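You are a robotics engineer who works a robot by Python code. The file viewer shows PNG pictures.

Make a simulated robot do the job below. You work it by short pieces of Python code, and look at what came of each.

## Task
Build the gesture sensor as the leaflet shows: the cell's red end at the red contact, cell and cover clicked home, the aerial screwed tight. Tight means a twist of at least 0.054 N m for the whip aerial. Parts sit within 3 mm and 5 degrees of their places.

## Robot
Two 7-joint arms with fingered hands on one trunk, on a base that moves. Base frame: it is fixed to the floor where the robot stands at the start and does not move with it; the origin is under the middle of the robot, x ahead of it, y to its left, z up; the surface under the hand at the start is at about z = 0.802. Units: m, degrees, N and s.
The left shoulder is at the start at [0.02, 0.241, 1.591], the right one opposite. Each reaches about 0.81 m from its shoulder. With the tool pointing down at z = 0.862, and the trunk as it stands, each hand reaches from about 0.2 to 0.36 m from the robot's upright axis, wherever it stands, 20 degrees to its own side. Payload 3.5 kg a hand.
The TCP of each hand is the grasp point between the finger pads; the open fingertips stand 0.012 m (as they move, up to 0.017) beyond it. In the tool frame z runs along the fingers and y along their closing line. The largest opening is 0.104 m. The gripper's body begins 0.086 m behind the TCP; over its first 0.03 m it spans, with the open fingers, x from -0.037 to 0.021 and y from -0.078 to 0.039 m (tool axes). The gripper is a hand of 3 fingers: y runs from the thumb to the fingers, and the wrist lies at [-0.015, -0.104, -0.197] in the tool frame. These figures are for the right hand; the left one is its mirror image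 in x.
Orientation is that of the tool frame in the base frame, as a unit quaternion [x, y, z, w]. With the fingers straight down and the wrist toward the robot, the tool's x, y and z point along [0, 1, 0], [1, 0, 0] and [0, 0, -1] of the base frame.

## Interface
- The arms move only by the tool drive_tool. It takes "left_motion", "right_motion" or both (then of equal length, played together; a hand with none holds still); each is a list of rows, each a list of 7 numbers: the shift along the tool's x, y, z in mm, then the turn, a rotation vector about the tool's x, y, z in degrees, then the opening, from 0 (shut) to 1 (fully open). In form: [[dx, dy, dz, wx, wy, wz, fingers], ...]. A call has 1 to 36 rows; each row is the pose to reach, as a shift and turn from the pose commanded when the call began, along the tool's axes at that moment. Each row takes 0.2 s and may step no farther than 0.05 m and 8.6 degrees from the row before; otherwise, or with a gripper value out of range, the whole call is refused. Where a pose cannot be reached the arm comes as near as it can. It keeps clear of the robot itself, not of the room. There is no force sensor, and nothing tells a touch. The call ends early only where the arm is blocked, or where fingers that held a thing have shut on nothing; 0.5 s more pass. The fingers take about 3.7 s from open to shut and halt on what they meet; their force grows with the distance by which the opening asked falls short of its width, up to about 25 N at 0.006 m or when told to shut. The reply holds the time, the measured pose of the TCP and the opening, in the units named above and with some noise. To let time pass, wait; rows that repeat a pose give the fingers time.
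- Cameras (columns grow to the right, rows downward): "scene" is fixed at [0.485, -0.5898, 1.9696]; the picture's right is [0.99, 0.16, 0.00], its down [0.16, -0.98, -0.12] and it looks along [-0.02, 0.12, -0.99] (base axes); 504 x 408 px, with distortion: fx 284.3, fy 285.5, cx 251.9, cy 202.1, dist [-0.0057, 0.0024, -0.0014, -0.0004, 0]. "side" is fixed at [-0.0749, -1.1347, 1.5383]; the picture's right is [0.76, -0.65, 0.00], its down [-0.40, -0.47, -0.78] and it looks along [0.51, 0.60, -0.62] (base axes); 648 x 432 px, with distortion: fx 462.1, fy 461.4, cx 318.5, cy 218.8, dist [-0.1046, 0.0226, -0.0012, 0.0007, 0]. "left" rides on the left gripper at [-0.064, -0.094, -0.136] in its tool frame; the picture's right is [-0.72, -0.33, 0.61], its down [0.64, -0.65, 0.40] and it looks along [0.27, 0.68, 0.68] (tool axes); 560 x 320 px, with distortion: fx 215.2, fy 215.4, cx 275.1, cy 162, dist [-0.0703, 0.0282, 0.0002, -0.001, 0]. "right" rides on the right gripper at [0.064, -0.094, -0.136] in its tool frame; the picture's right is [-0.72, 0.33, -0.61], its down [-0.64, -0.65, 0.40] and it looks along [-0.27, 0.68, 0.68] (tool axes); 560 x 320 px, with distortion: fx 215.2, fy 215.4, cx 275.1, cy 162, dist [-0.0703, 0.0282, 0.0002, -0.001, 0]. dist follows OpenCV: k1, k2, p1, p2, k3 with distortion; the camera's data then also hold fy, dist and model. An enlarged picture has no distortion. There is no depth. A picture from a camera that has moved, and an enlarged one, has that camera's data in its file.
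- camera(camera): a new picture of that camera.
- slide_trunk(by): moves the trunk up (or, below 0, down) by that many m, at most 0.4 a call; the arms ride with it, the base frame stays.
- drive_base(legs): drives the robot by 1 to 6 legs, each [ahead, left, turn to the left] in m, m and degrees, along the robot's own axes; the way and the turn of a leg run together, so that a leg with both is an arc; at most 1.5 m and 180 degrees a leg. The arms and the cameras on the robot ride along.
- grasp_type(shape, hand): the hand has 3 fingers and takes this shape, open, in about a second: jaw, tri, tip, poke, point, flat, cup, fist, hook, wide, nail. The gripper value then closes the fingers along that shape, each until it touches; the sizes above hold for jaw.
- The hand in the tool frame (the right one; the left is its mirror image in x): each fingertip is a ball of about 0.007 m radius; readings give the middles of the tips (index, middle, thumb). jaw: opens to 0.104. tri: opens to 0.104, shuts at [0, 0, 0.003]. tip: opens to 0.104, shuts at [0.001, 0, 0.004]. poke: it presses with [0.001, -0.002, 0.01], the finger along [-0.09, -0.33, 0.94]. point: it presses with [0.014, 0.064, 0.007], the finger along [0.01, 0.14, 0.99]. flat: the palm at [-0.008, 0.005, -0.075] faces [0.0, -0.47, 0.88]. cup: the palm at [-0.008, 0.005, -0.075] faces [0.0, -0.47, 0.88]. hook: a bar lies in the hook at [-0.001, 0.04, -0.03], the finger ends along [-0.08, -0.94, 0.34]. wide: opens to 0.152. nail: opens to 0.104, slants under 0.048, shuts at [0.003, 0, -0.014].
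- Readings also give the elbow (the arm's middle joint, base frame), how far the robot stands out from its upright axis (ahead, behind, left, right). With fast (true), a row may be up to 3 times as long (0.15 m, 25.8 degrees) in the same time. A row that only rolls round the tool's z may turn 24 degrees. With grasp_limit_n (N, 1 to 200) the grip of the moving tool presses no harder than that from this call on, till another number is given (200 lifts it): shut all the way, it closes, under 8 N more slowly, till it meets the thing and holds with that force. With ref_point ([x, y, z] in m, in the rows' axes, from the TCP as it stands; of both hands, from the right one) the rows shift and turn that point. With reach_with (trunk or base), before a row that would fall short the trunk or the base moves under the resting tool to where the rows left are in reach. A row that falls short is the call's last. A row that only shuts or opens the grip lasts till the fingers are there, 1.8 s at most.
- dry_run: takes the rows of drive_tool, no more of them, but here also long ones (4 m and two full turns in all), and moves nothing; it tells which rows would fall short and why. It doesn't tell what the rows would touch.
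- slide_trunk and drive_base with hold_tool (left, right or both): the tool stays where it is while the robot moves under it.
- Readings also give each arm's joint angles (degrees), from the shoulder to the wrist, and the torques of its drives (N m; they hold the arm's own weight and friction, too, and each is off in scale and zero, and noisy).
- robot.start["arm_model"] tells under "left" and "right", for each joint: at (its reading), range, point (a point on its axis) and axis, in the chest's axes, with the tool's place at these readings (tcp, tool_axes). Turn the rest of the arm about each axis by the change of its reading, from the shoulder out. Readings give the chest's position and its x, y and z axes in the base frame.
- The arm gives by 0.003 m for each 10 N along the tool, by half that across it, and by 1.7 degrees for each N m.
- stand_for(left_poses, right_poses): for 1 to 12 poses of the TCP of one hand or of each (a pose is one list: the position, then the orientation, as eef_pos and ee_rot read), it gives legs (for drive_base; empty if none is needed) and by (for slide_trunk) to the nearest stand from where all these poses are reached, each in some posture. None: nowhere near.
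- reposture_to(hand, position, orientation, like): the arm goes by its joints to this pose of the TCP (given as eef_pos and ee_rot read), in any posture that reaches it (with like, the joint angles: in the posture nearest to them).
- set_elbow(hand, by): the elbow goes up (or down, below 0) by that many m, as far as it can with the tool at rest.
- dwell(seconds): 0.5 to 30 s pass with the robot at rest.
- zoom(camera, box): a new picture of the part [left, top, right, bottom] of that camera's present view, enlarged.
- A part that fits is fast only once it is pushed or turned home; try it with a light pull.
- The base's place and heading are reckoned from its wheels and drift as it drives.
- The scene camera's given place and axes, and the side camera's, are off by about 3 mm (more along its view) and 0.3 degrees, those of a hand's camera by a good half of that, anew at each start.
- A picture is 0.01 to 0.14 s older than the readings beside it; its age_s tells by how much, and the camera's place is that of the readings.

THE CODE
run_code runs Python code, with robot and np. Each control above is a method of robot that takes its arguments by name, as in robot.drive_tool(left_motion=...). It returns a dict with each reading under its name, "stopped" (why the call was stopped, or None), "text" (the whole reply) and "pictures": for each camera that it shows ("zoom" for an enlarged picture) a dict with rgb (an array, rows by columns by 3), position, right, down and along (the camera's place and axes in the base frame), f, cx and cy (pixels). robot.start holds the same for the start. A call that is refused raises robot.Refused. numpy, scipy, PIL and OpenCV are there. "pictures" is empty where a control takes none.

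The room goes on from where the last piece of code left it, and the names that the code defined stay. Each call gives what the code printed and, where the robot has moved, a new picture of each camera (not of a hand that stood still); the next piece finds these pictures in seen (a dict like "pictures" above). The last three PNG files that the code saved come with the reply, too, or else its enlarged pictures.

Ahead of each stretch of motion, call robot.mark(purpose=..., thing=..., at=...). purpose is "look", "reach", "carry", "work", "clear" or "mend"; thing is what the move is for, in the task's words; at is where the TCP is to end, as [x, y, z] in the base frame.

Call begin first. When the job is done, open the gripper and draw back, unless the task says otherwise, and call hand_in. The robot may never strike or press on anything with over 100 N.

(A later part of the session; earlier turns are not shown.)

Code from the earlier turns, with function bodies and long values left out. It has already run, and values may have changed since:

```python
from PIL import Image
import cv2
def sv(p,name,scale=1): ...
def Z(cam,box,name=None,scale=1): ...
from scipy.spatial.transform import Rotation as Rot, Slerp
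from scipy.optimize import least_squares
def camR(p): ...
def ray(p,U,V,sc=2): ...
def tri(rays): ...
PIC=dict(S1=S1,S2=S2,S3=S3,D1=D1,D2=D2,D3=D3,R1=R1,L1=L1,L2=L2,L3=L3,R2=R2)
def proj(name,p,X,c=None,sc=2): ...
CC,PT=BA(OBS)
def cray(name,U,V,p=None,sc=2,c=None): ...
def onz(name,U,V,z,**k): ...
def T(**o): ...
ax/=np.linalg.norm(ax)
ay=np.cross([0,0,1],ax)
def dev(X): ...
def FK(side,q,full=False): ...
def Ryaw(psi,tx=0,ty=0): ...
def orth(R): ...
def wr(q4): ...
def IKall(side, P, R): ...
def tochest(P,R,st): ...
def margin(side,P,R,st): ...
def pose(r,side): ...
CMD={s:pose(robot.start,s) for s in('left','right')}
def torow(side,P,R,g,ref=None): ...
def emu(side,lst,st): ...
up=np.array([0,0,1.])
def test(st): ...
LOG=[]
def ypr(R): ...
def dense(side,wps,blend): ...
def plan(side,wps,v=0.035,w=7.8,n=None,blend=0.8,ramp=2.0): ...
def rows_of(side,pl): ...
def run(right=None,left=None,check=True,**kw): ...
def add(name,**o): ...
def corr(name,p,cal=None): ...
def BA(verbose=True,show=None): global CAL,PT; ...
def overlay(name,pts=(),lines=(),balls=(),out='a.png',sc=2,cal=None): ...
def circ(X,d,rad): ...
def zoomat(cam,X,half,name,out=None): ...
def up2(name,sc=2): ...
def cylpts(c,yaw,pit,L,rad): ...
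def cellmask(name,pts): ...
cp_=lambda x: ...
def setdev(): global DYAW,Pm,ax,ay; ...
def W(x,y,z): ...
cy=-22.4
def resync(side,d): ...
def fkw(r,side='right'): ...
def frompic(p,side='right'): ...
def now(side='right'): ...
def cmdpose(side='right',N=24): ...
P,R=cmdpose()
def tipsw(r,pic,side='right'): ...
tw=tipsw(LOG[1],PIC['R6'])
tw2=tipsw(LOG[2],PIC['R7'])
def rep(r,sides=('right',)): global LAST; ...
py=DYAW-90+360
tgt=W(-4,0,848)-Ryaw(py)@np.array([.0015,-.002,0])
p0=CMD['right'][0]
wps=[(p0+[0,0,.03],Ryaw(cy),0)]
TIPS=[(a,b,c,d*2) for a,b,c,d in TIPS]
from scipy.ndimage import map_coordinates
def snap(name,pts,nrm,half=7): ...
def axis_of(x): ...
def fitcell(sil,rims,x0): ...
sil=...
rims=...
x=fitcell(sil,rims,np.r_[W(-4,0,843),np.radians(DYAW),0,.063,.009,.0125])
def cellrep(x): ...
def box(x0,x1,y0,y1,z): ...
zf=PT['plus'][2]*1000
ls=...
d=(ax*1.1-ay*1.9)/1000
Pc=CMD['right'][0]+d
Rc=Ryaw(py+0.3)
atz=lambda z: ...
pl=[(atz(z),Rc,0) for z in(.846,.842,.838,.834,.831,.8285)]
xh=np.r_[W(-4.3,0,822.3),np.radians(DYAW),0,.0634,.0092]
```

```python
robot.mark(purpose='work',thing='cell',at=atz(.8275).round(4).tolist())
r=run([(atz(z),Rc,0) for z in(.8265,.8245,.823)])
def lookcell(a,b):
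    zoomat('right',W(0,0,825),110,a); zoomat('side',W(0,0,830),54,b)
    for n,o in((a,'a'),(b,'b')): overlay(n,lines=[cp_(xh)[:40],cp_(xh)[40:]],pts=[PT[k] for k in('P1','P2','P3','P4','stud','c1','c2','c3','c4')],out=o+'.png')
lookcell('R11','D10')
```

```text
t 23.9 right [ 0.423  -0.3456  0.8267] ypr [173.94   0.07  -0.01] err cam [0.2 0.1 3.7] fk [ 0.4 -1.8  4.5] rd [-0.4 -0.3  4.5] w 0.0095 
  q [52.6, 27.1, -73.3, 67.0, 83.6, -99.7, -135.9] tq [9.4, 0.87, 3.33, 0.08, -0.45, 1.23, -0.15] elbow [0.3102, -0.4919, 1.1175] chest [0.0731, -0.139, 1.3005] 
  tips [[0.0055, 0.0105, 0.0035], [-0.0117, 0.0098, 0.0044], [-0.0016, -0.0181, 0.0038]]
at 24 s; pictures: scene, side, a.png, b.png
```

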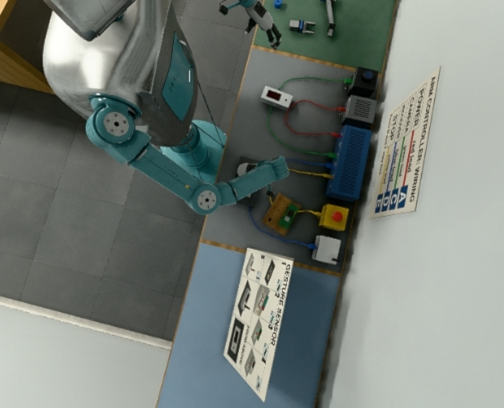

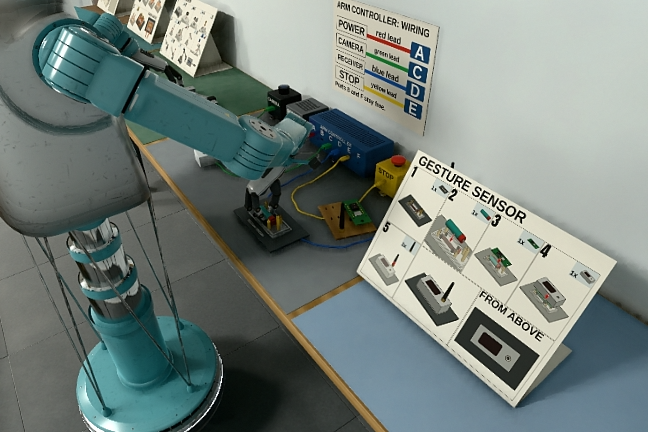

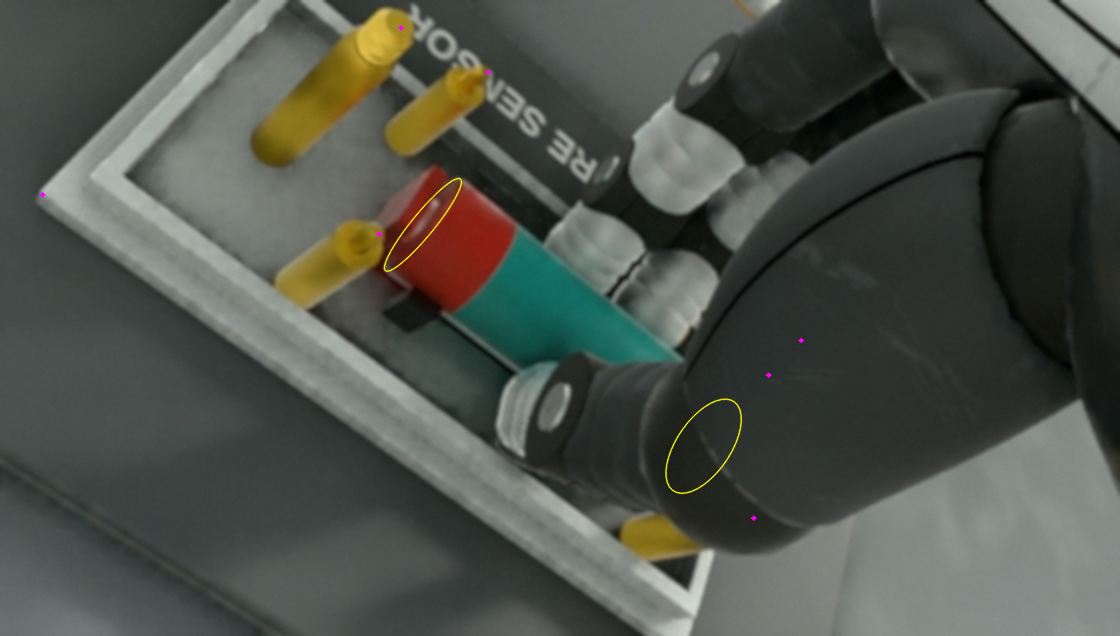

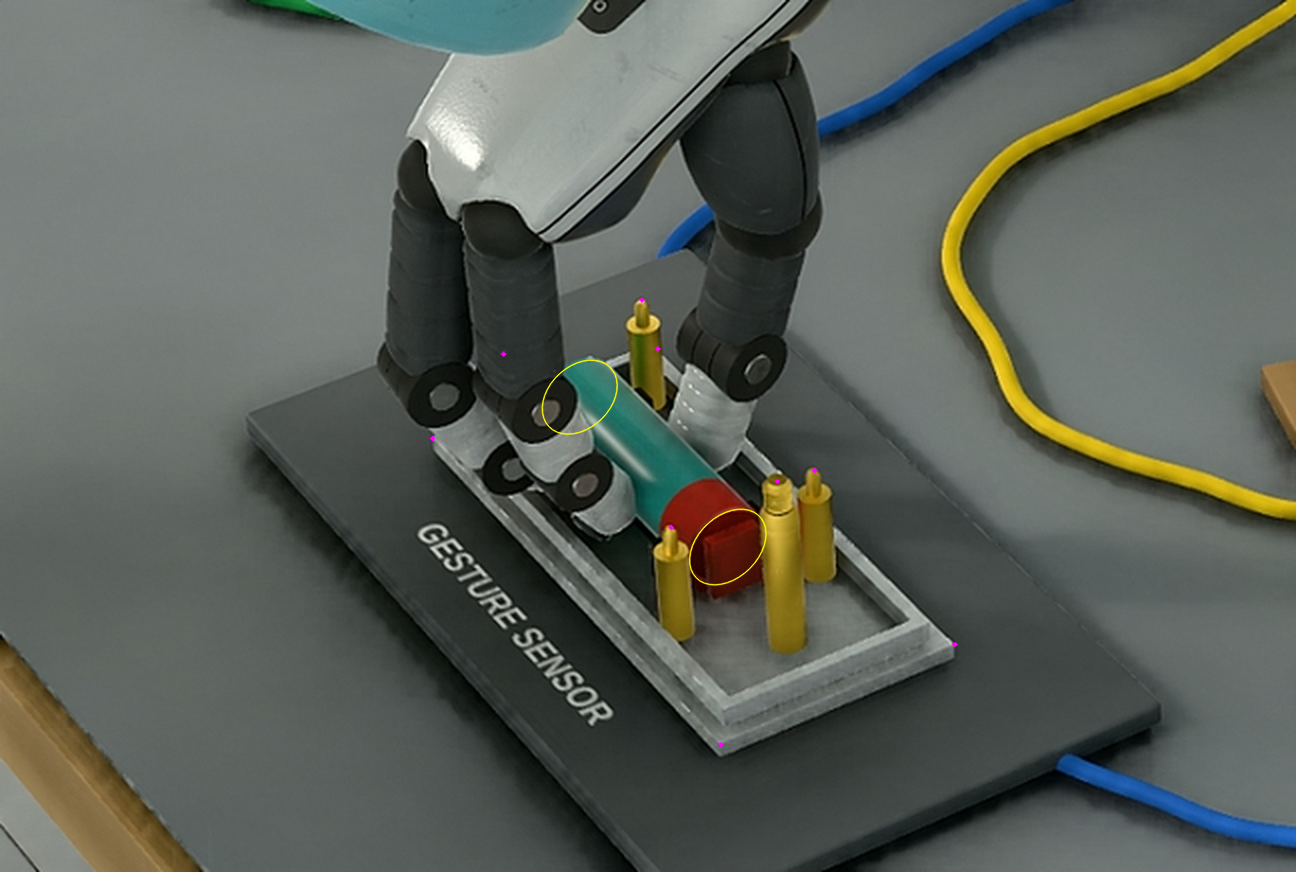

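```python
r=run([(atz(z),Rc,0) for z in(.8215,.8245,.8275,.8292)])
lookcell('R12','D11')
a=up2('D10').astype(int); b=up2('D11').astype(int); sv(np.clip(128+2*(b-a),0,255).astype(np.uint8),'c.png')
```

```text
t 25.0 right [ 0.4228 -0.3446  0.828 ] ypr [173.91   0.01  -0.01] err cam [ 0.   1.  -1.2] fk [-1.4  0.2 -0.3] rd [ 0.1 -2.3 -1.2] w 0.0095 
  q [52.6, 27.3, -73.1, 67.8, 83.6, -99.9, -135.4] tq [13.53, 1.72, 6.5, 1.11, 0.46, -0.75, 0.0] elbow [0.3112, -0.4921, 1.1207] chest [0.0721, -0.1383, 1.2999] 
  tips [[0.0055, 0.0105, 0.0035], [-0.0117, 0.0098, 0.0044], [-0.0016, -0.0181, 0.0038]]
at 25 s; pictures: scene, side, a.png, b.png, c.png
```

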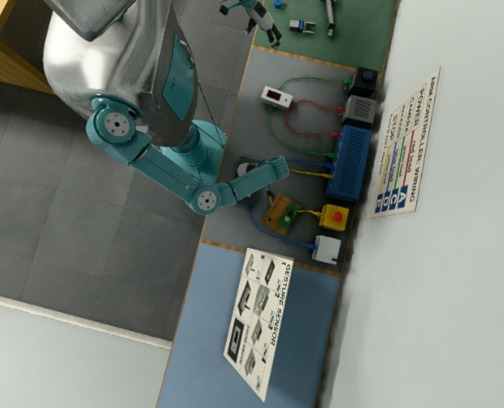

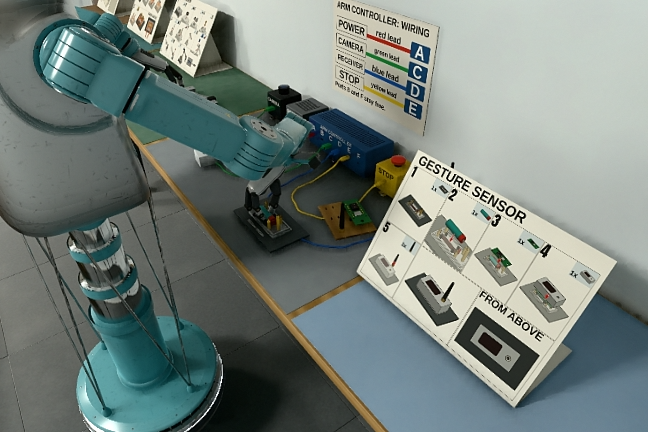

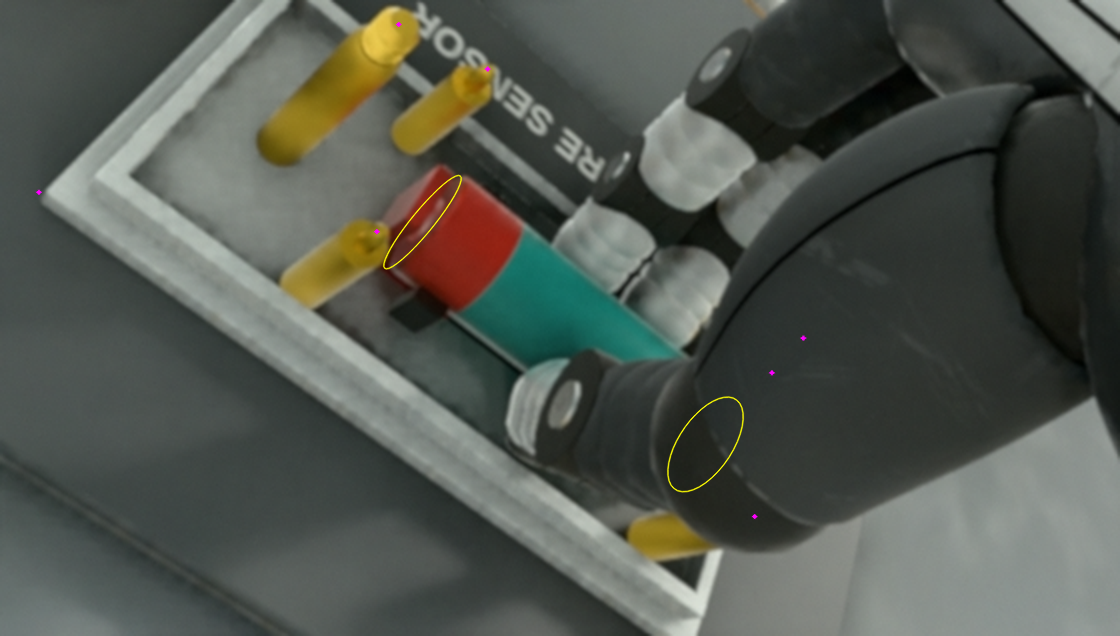

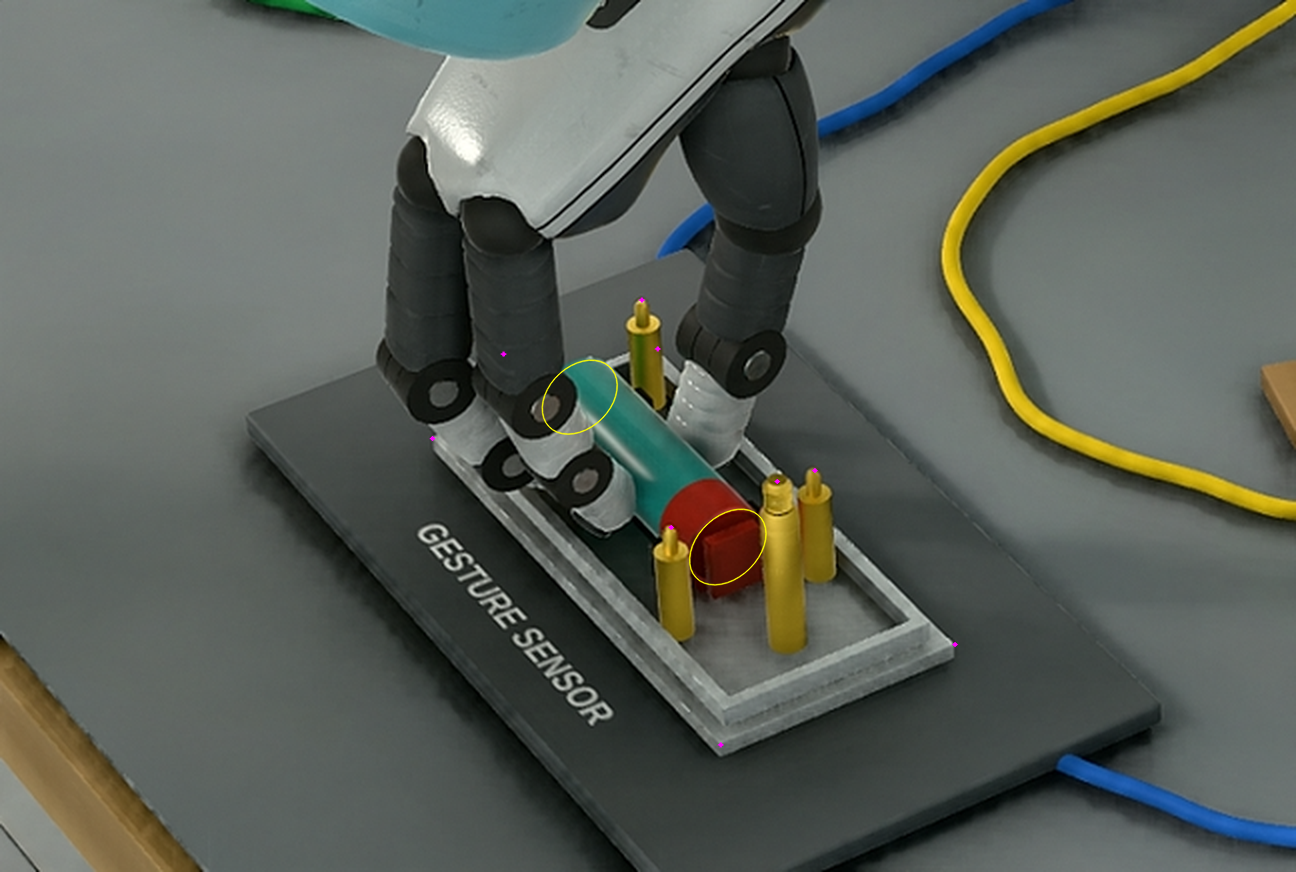

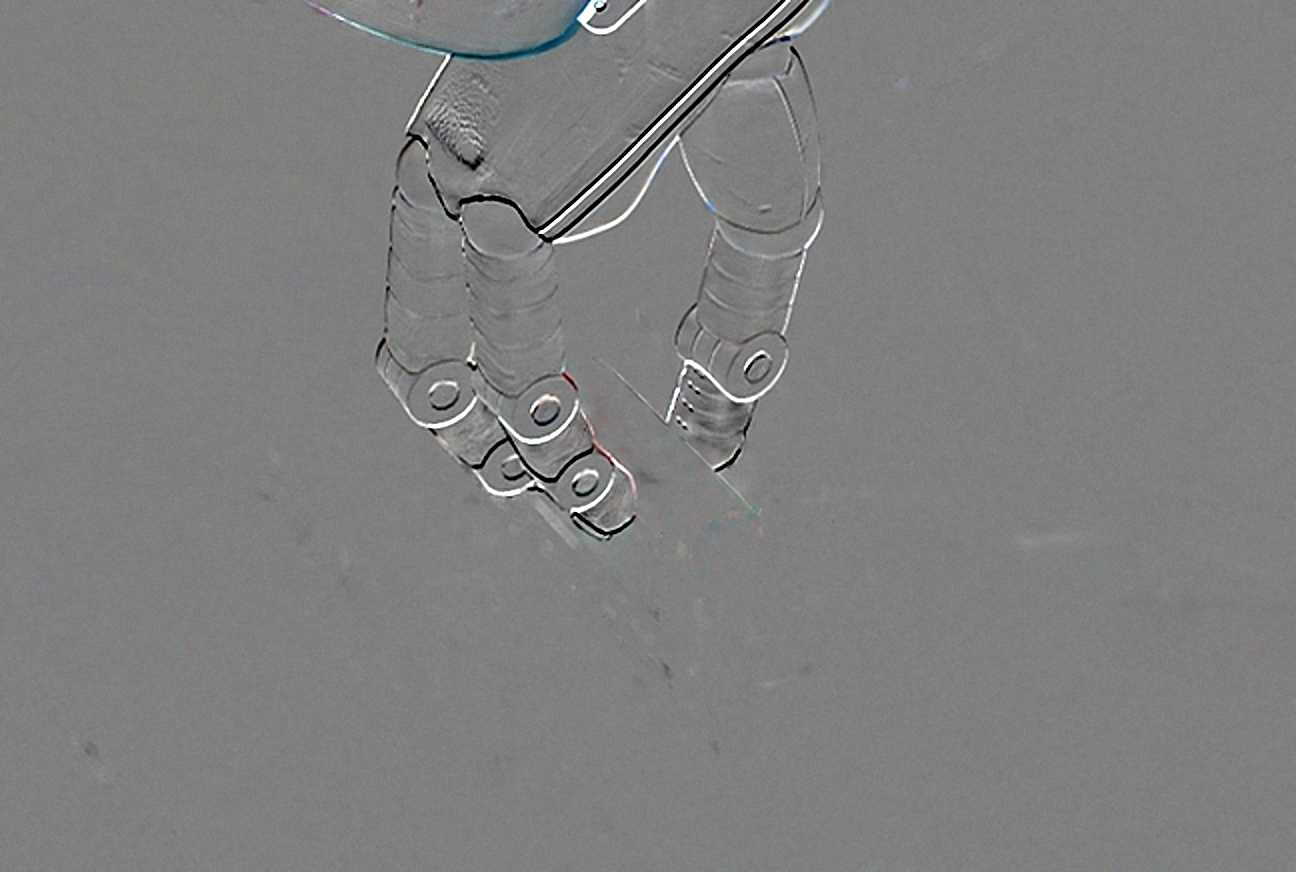

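```python
r=run([(atz(.8308),Rc,0)])
lookcell('R13','D12')
a=up2('D10').astype(int); b=up2('D12').astype(int); sv(np.clip(128+2*(b-a),0,255).astype(np.uint8),'a.png')
zoomat('scene',(0.59,-0.475,.815),42,'S6','b.png'); zoomat('side',(0.59,-0.475,.825),54,'D13','c.png')
```

```text
t 25.5 right [ 0.4228 -0.3448  0.8283] ypr [173.89  -0.04   0.02] err cam [ 0.   0.9 -2.5] fk [-1.2 -0.8 -1.9] rd [ 0.1 -2.3 -2.3] w 0.0086 
  q [52.6, 27.4, -73.1, 67.8, 83.6, -99.9, -135.4] tq [15.24, 1.76, 6.88, 1.32, 0.67, -1.35, 0.06] elbow [0.3112, -0.4921, 1.1207] chest [0.0723, -0.1383, 1.3] 
  tips [[0.0055, 0.0105, 0.0035], [-0.0117, 0.0098, 0.0044], [-0.0016, -0.0181, 0.0038]]
at 26 s; pictures: scene, side, a.png, b.png, c.png
```

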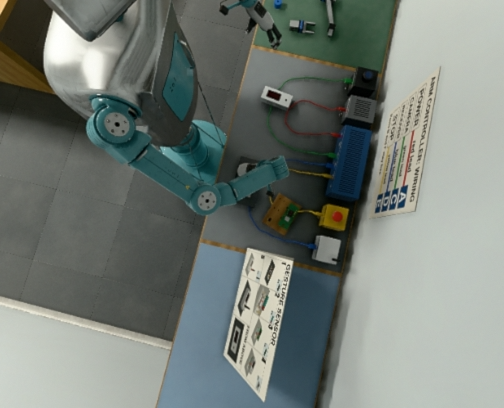

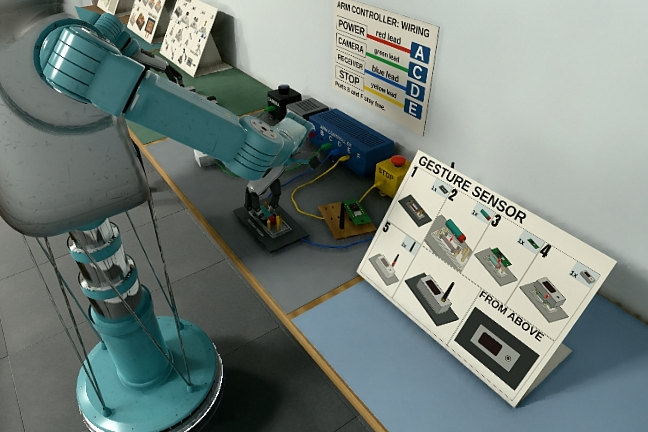

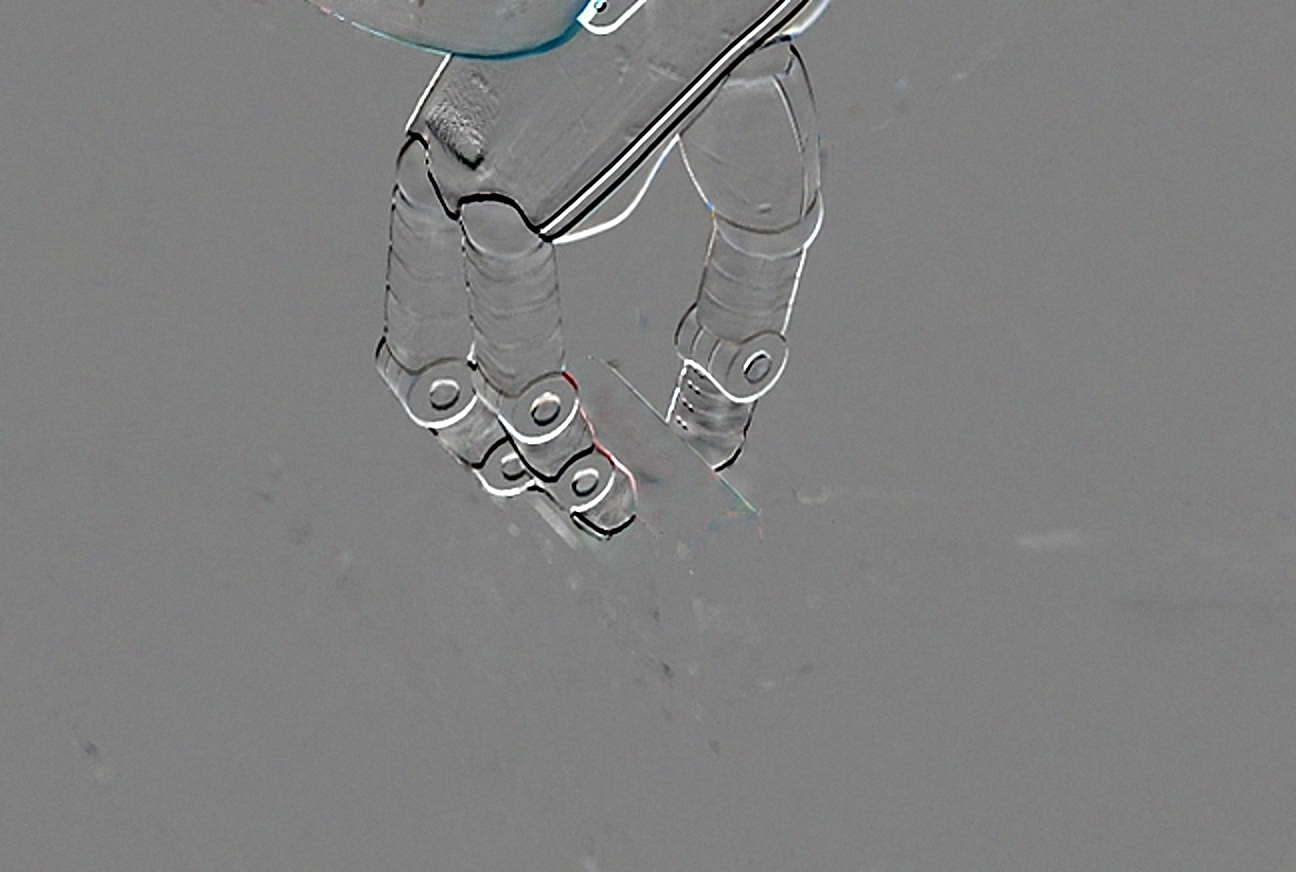

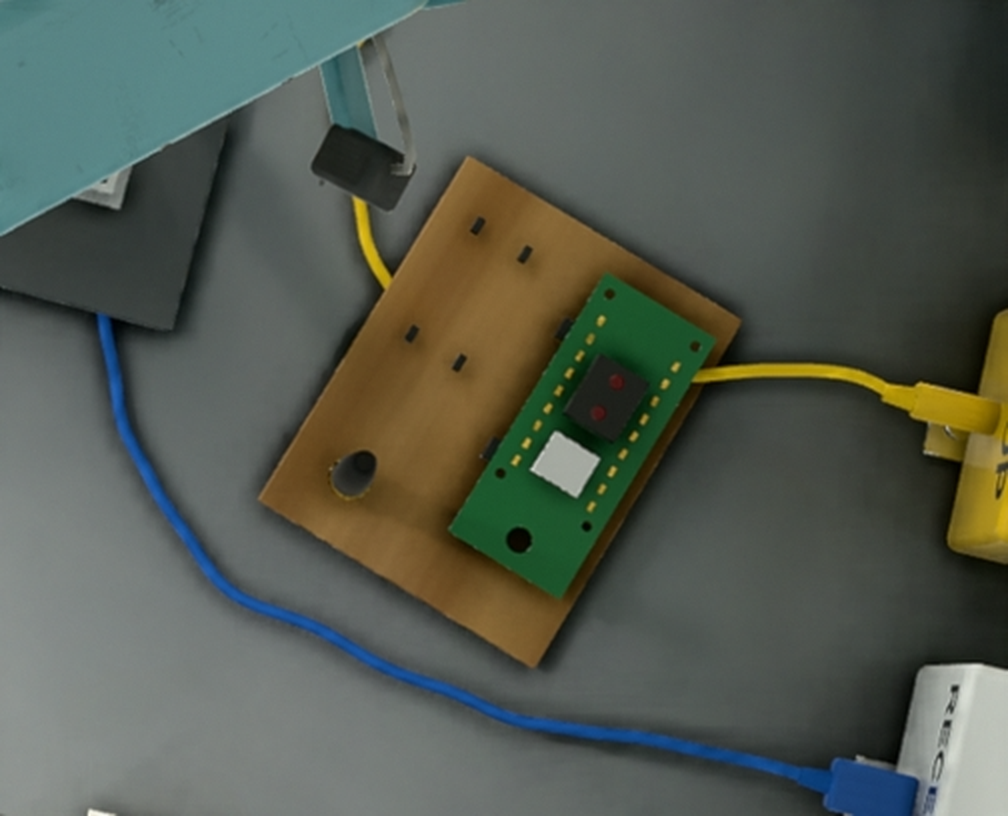

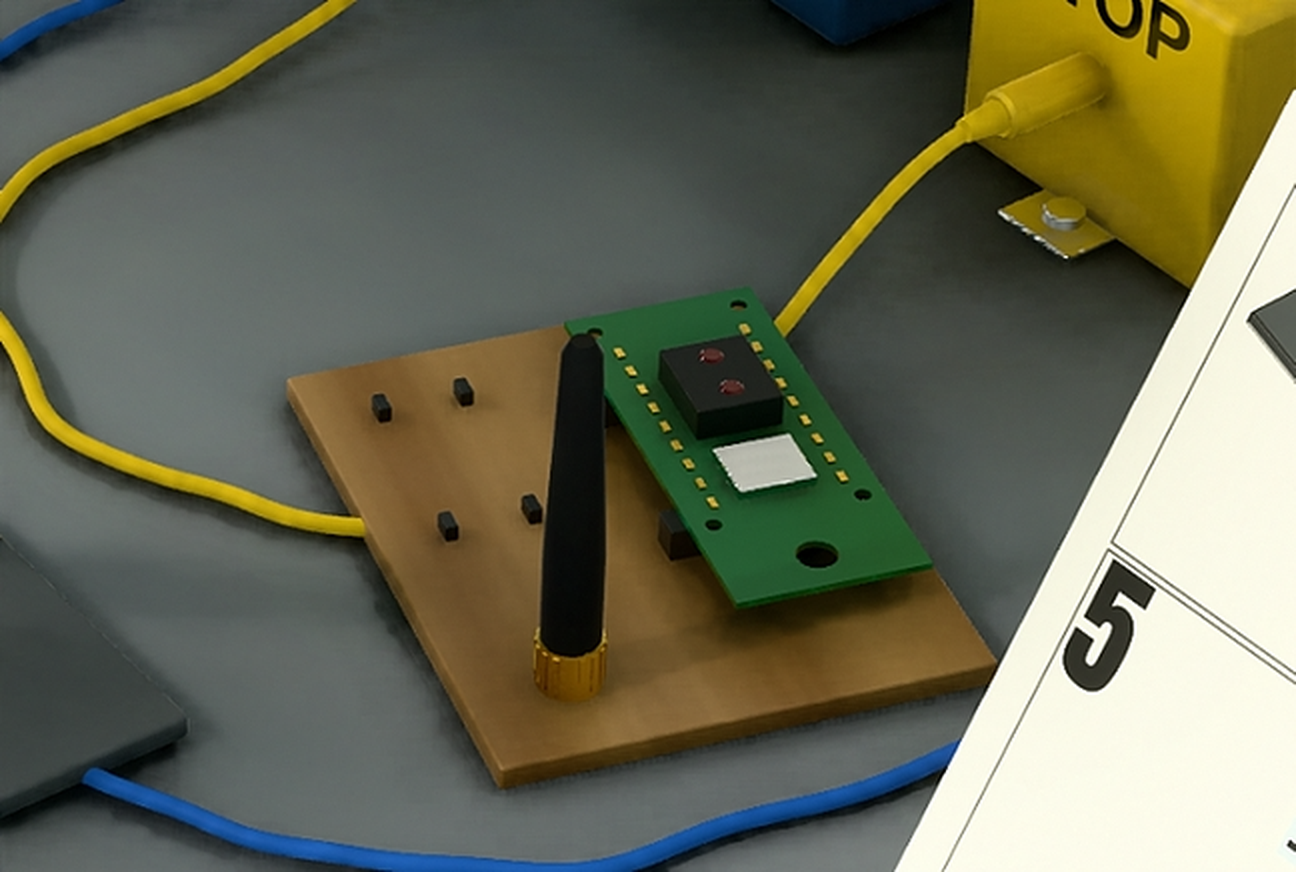

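```python
BM={'h1':(-36,-17),'h2':(-36,17),'h3':(36,-17),'h4':(36,17),'hb':(52,0)}
ob={'h1':dict(S6=(609,294),D13=(595,332)),'h2':dict(S6=(695,346),D13=(738,304)),'h3':dict(S6=(500,473),D13=(713,525)),'h4':dict(S6=(587,526),D13=(863,494)),'hb':dict(S6=(519,540),D13=(817,554))}
B={k:T(**o)[0] for k,o in ob.items()}; print(B)
bc=np.mean([B[k] for k in('h1','h2','h3','h4')],0); bx=B['h3']+B['h4']-B['h1']-B['h2']; bx[2]=0; bx/=np.linalg.norm(bx); by=np.cross(up,bx); byaw=np.degrees(np.arctan2(bx[1],bx[0])); print(bc,byaw)
bc0=np.mean([PT[k] for k in('h1','h2','h3','h4')],0); bx0=PT['h3']+PT['h4']-PT['h1']-PT['h2']; bx0[2]=0; bx0/=np.linalg.norm(bx0); by0=np.cross(up,bx0)
for k in('h1','h2','h3','h4','hb','b1','b2','b3','b4'): print(k,(np.array([(PT[k]-bc0)@bx0,(PT[k]-bc0)@by0,PT[k][2]])*1000).round(1))
gb=bc+bx*.005; gb[2]=bc[2]-.0008+.0035
robot.mark(purpose='clear',thing='cell',at=atz(.87).round(4).tolist())
r=run([(atz(.8308),Rc,.27)])
robot.mark(purpose='reach',thing='board',at=gb.round(4).tolist())
p0=atz(.8308)+ay*.002; y1=byaw+90
wps=[(np.r_[p0[:2],.862],Rc,.27)]
for t,zz in((.15,.895),(.5,.925),(.85,.915),(1,.885)):
    wps.append((np.r_[(p0*(1-t)+gb*t)[:2],zz],Ryaw(py+(y1-py)*t),.27+.28*t))
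wps.append((gb+up*.022,Ryaw(y1),.55))
pl=plan('right',wps,v=.02,w=8.2,blend=.6); print(len(pl))
r=run(pl)
zoomat('right',gb,110,'R14'); zoomat('side',gb,54,'D14')
overlay('R14',pts=list(B.values())+[PT['t1'],PT['t2']]); overlay('D14',pts=list(B.values()),balls=[(x,.007) for x in tipsw(LAST,PIC['R14'])],out='b.png'); zoomat('side',W(0,0,830),54,'D15','c.png')
```

```text
{'h1': array([ 0.6158, -0.4286,  0.8169]), 'h2': array([ 0.6473, -0.4416,  0.8168]), 'h3': array([ 0.5879, -0.4949,  0.8164]), 'h4': array([ 0.6196, -0.5081,  0.8163]), 'hb': array([ 0.5975, -0.5164,  0.8164])}
[ 0.6177 -0.4683  0.8166] -112.72679833899936
h1 [-36.  -17.  816.9]
h2 [-36.   17.  816.8]
h3 [ 35.9 -17.  816.5]
h4 [ 36.   17.  816.3]
hb [ 52.   -0.2 816.4]
b1 [-41.8 -21.9 817. ]
b2 [-41.8  22.  816.3]
b3 [ 61.8 -21.6 816. ]
b4 [ 61.8  22.  815.9]
t 27.1 right [ 0.4231 -0.3448  0.8314] ypr [173.93   0.16   0.11] err cam [0.3 0.9 0.6] fk [-1.8 -0.6  0.9] rd [ 0.2 -1.7  0.1] w 0.0273 
  q [52.7, 27.6, -73.0, 68.4, 83.7, -100.2, -135.0] tq [12.61, 2.57, 5.19, 1.04, 0.26, -0.57, 0.03] elbow [0.3122, -0.4912, 1.1206] chest [0.0718, -0.1382, 1.3001] 
  tips [[0.0056, 0.0208, 0.0038], [-0.0112, 0.0212, 0.0035], [0.0001, -0.0232, 0.003]]
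30
t 33.5 right [ 0.6152 -0.4726  0.8414] ypr [-22.6    0.1   -0.16] err cam [-0.6  0.4  0.1] fk [1.3 0.2 1. ] rd [-0.8  0.8  0.6] w 0.055 
  q [37.7, 35.2, -45.1, 73.5, 17.1, -58.6, 57.0] tq [13.21, 4.99, 6.08, 1.71, -0.51, 0.31, 0.04] elbow [0.2568, -0.5325, 1.0986] chest [0.0734, -0.1383, 1.3011] 
  tips [[0.0062, 0.0349, 0.004], [-0.01, 0.0353, 0.0043], [-0.0007, -0.0358, 0.0031]]
at 34 s; pictures: scene, right, side, a.png, b.png, c.png
```

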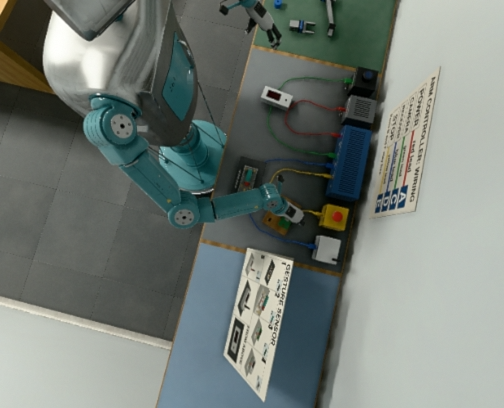

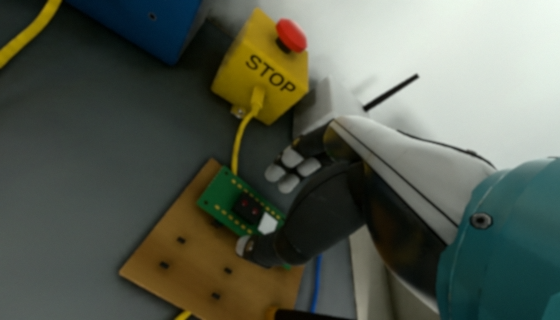

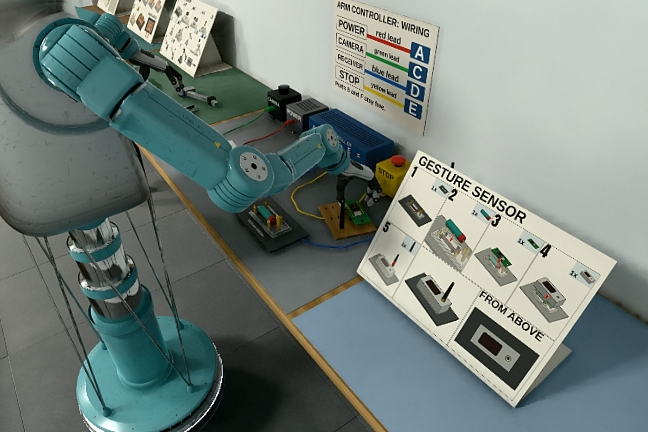

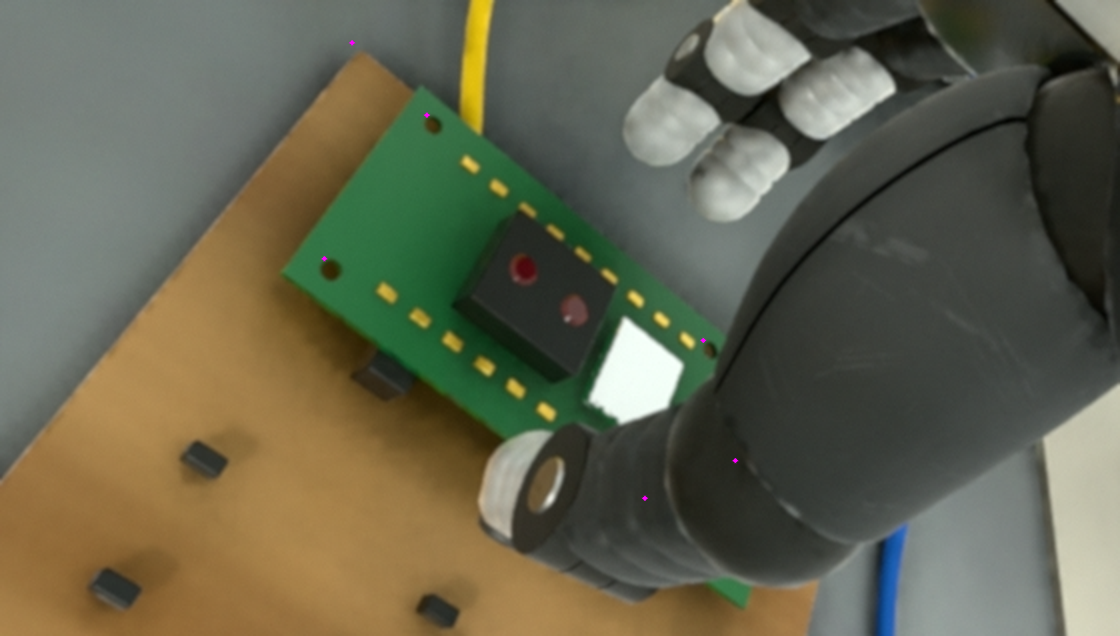

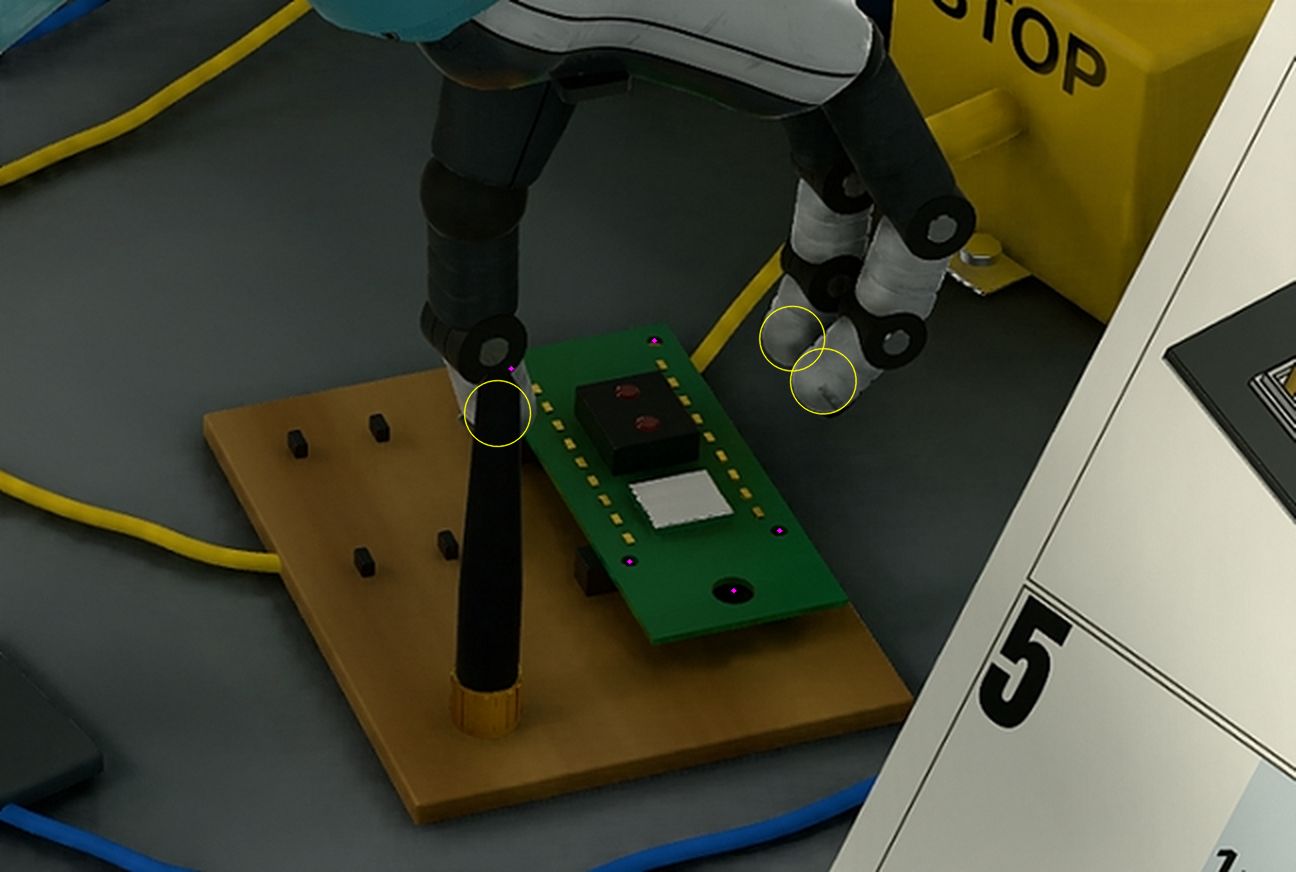

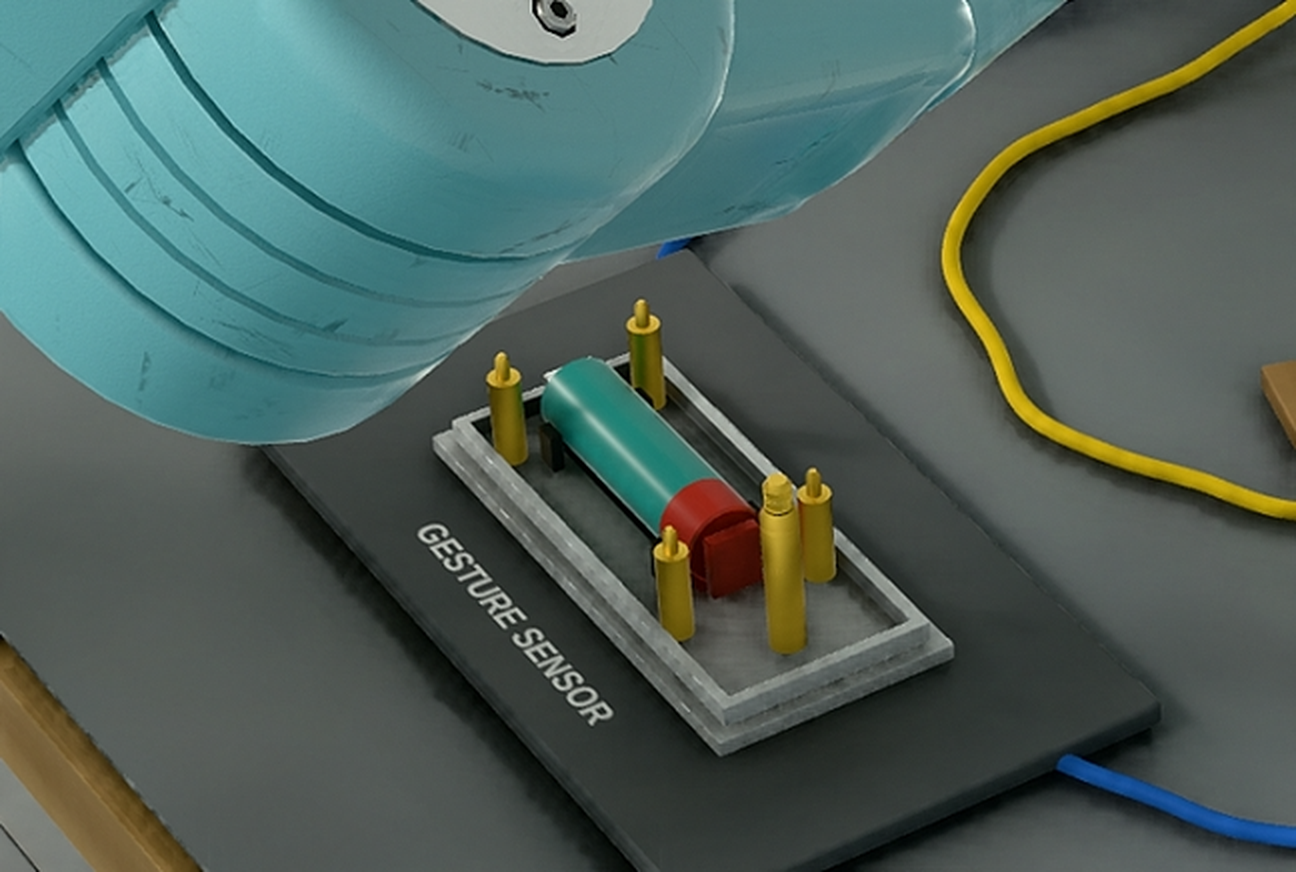

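```python
r=run(plan('right',[(gb,Ryaw(y1),.52)],v=.012)+[(gb,Ryaw(y1),0)],grasp_limit_n=7)
zoomat('right',gb,110,'R15'); zoomat('side',gb,54,'D16')
overlay('R15',pts=list(B.values())+[PT['t1'],PT['t2']]); overlay('D16',pts=list(B.values()),out='b.png')
```

```text
t 36.1 right [ 0.6155 -0.4723  0.8188] ypr [-22.73   0.    -0.12] err cam [-0.3  0.6 -0.5] fk [1.4 0.3 0.9] rd [ 0.2 -0.4 -0.5] w 0.0332 
  q [37.1, 33.2, -45.5, 68.9, 15.4, -54.7, 57.2] tq [10.59, 4.37, 4.54, 1.87, -0.2, 0.07, 0.02] elbow [0.2596, -0.5251, 1.088] chest [0.0734, -0.1383, 1.3011] 
  tips [[0.0063, 0.0202, 0.0025], [-0.0111, 0.0204, 0.0033], [0.001, -0.0217, 0.0017]]
at 36 s; pictures: scene, right, side, a.png, b.png
```

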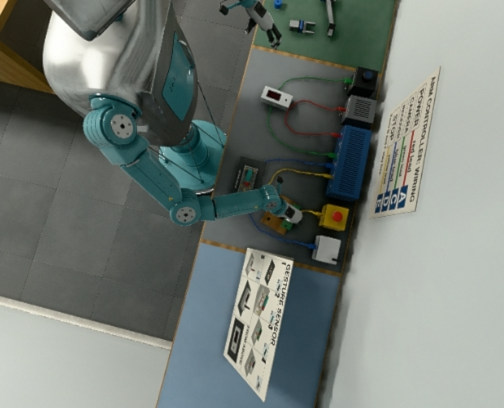

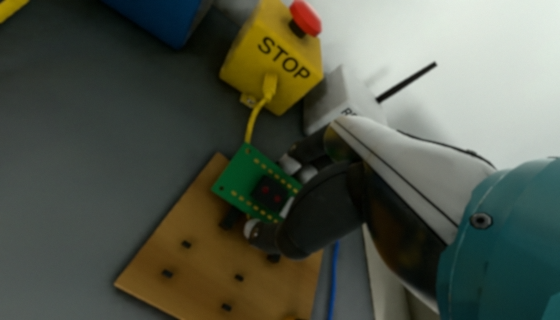

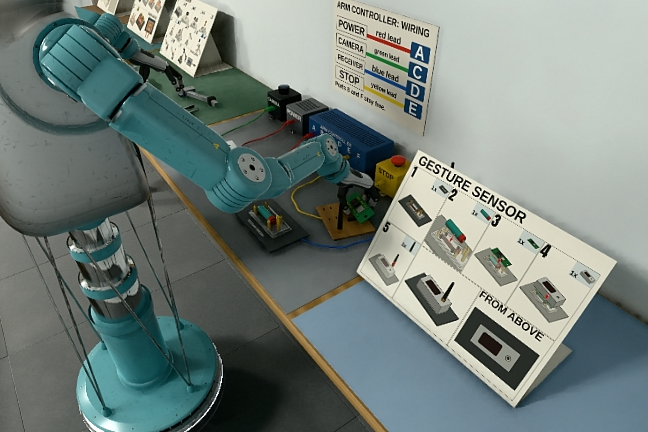

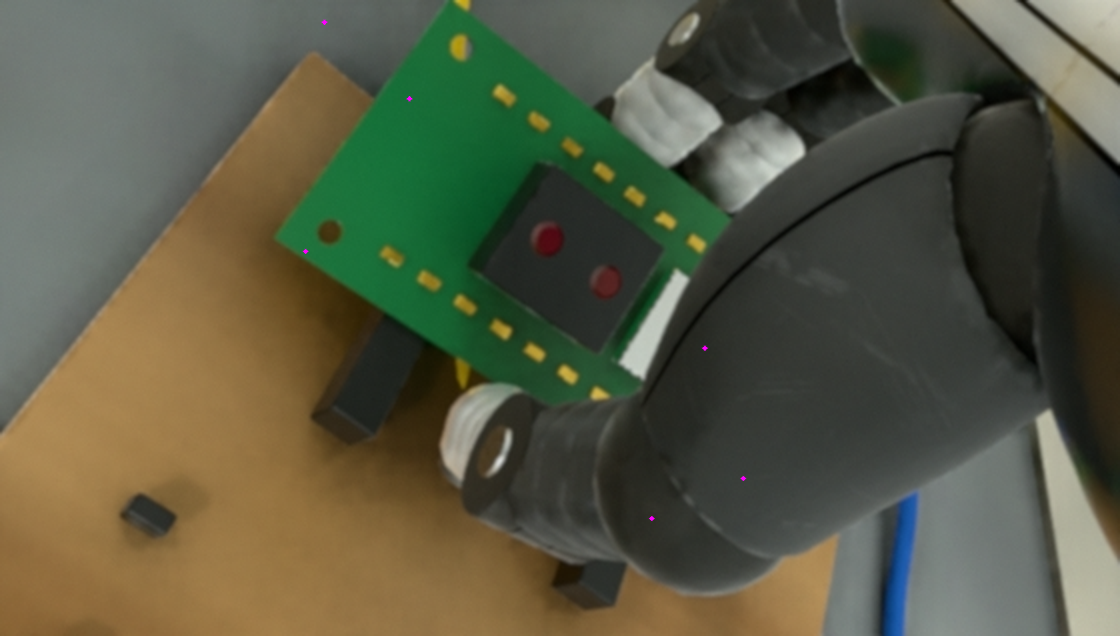

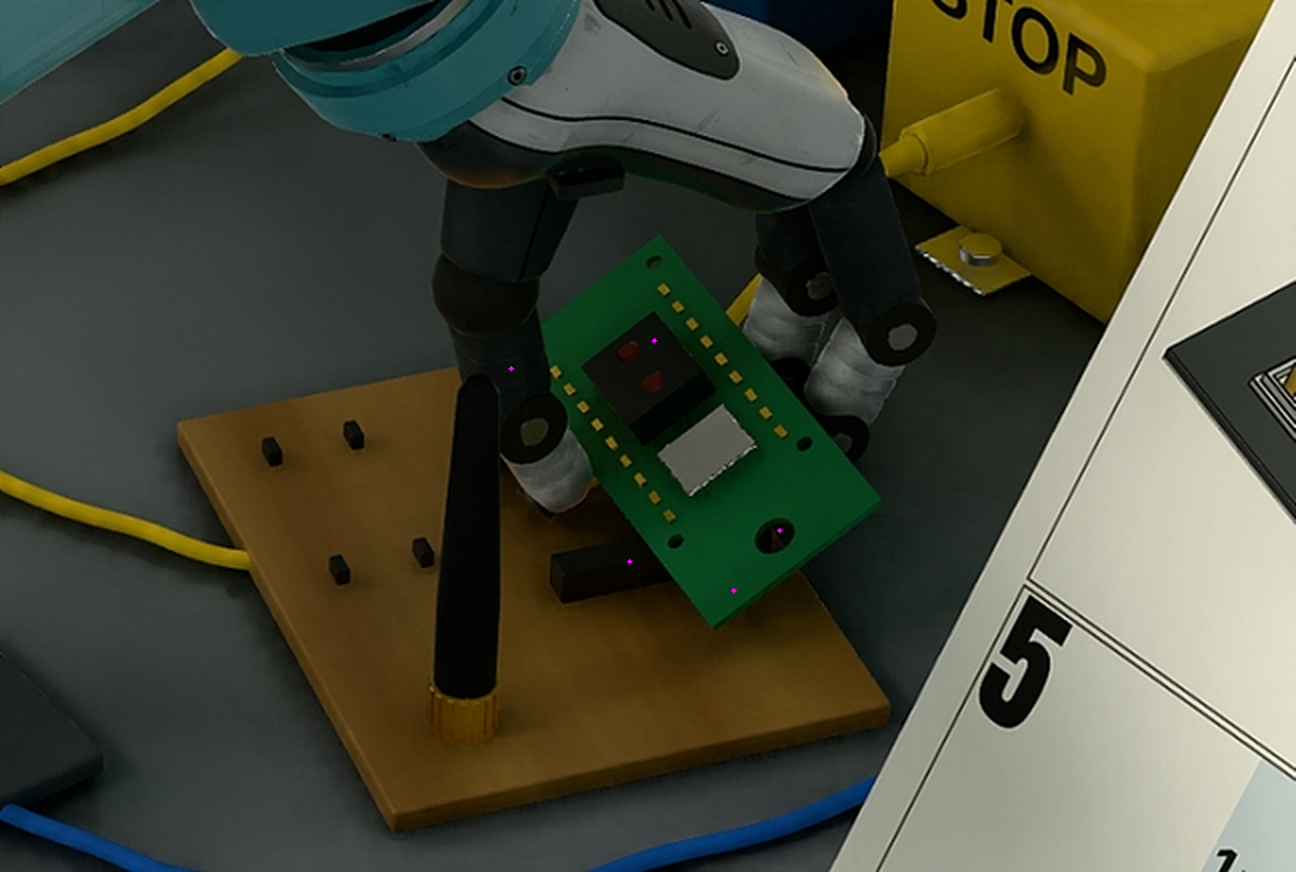

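```python
BM.update(b1=(-42,-22),b2=(-42,22),b3=(62,-22),b4=(62,22))
def fitrigid(model,ob,P0,R0):
    def f(x):
        R=Rot.from_rotvec(x[3:]).as_matrix()@R0
        return np.concatenate([proj(n,PIC[n],x[:3]+R@(np.r_[model[k],0][:3]/1000))-uv for n,o in ob.items() for k,uv in o.items()])
    s=least_squares(f,np.r_[P0,0,0,0],loss='soft_l1',f_scale=2,x_scale=[1e-3]*3+[.02]*3); print('res',s.fun.round(1))
    return s.x[:3],Rot.from_rotvec(s.x[3:]).as_matrix()@R0
Pb,Rb=fitrigid(BM,{'R15':dict(h1=(329,232),h2=(461,47),b1=(275,237)),'D16':dict(h2=(654,262),h3=(675,541),h4=(804,443),hb=(775,535),b2=(659,234),b3=(714,625),b4=(880,497))},bc,np.c_[bx,by,up])
P,R=now()
print('board in tool',(R.T@(Pb-P)*1000).round(1),(R.T@Rb).round(3))
for y in(-22,22): print((R.T@(Pb+Rb@[.005,y/1000,-.0008]-P)*1000).round(1))
print('tray',T(R15=(314,51),D16=(0,0))[0] if 0 else '',[onz('D16',*uv,.8058)-PT[k] for k,uv in(('t1',(178,423)),('t3',(393,815)),('t4',(889,706)))])
print('block',[ (R.T@(onz('R15',*uv,.8148)-P)*1000).round(1) for uv in((335,405),(377,433))],[(R.T@(onz('D16',*uv,.8148)-P)*1000).round(1) for uv in((551,556),(563,574))])
zoomat('scene',gb,42,'S7','a.png')
zoomat('side',gb,36,'D17'); overlay('D17',balls=[(x,.007) for x in tipsw(LAST,PIC['R15'])],out='b.png')
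im=np.array(Image.open('b.png')).astype(float); sv((255*(im/255)**.6).astype(np.uint8),'b.png')
sv(robot.camera(camera='left')['pictures']['left'],'c.png',2)
```

```text
res [ 1.4 -1.5  0.5 -2.7  0.1  0.1 -3.3  2.2  0.6  0.2 -0.6 -0.  -0.4 -0.5 -2.5  2.2 -1.1  0.9  1.2 -0.2]
board in tool [ 5.   4.8 -9.4] [[-0.996  0.076 -0.041]
 [ 0.086  0.857 -0.509]
 [-0.004 -0.51  -0.86 ]]
[ -1.7 -13.2   2.5]
[  1.7  24.5 -20. ]
tray  [array([-0.0055,  0.0023, -0.0003]), array([-0.0054,  0.0012,  0.0001]), array([-0.0062,  0.0011,  0.0008])]
block [array([ 24.2, -31.7,   4. ]), array([ 16.7, -31.4,   4. ])] [array([-22.9, -31.1,   4.1]), array([-29.5, -30.8,   4.1])]
at 36 s; pictures: a.png, b.png, c.png
```

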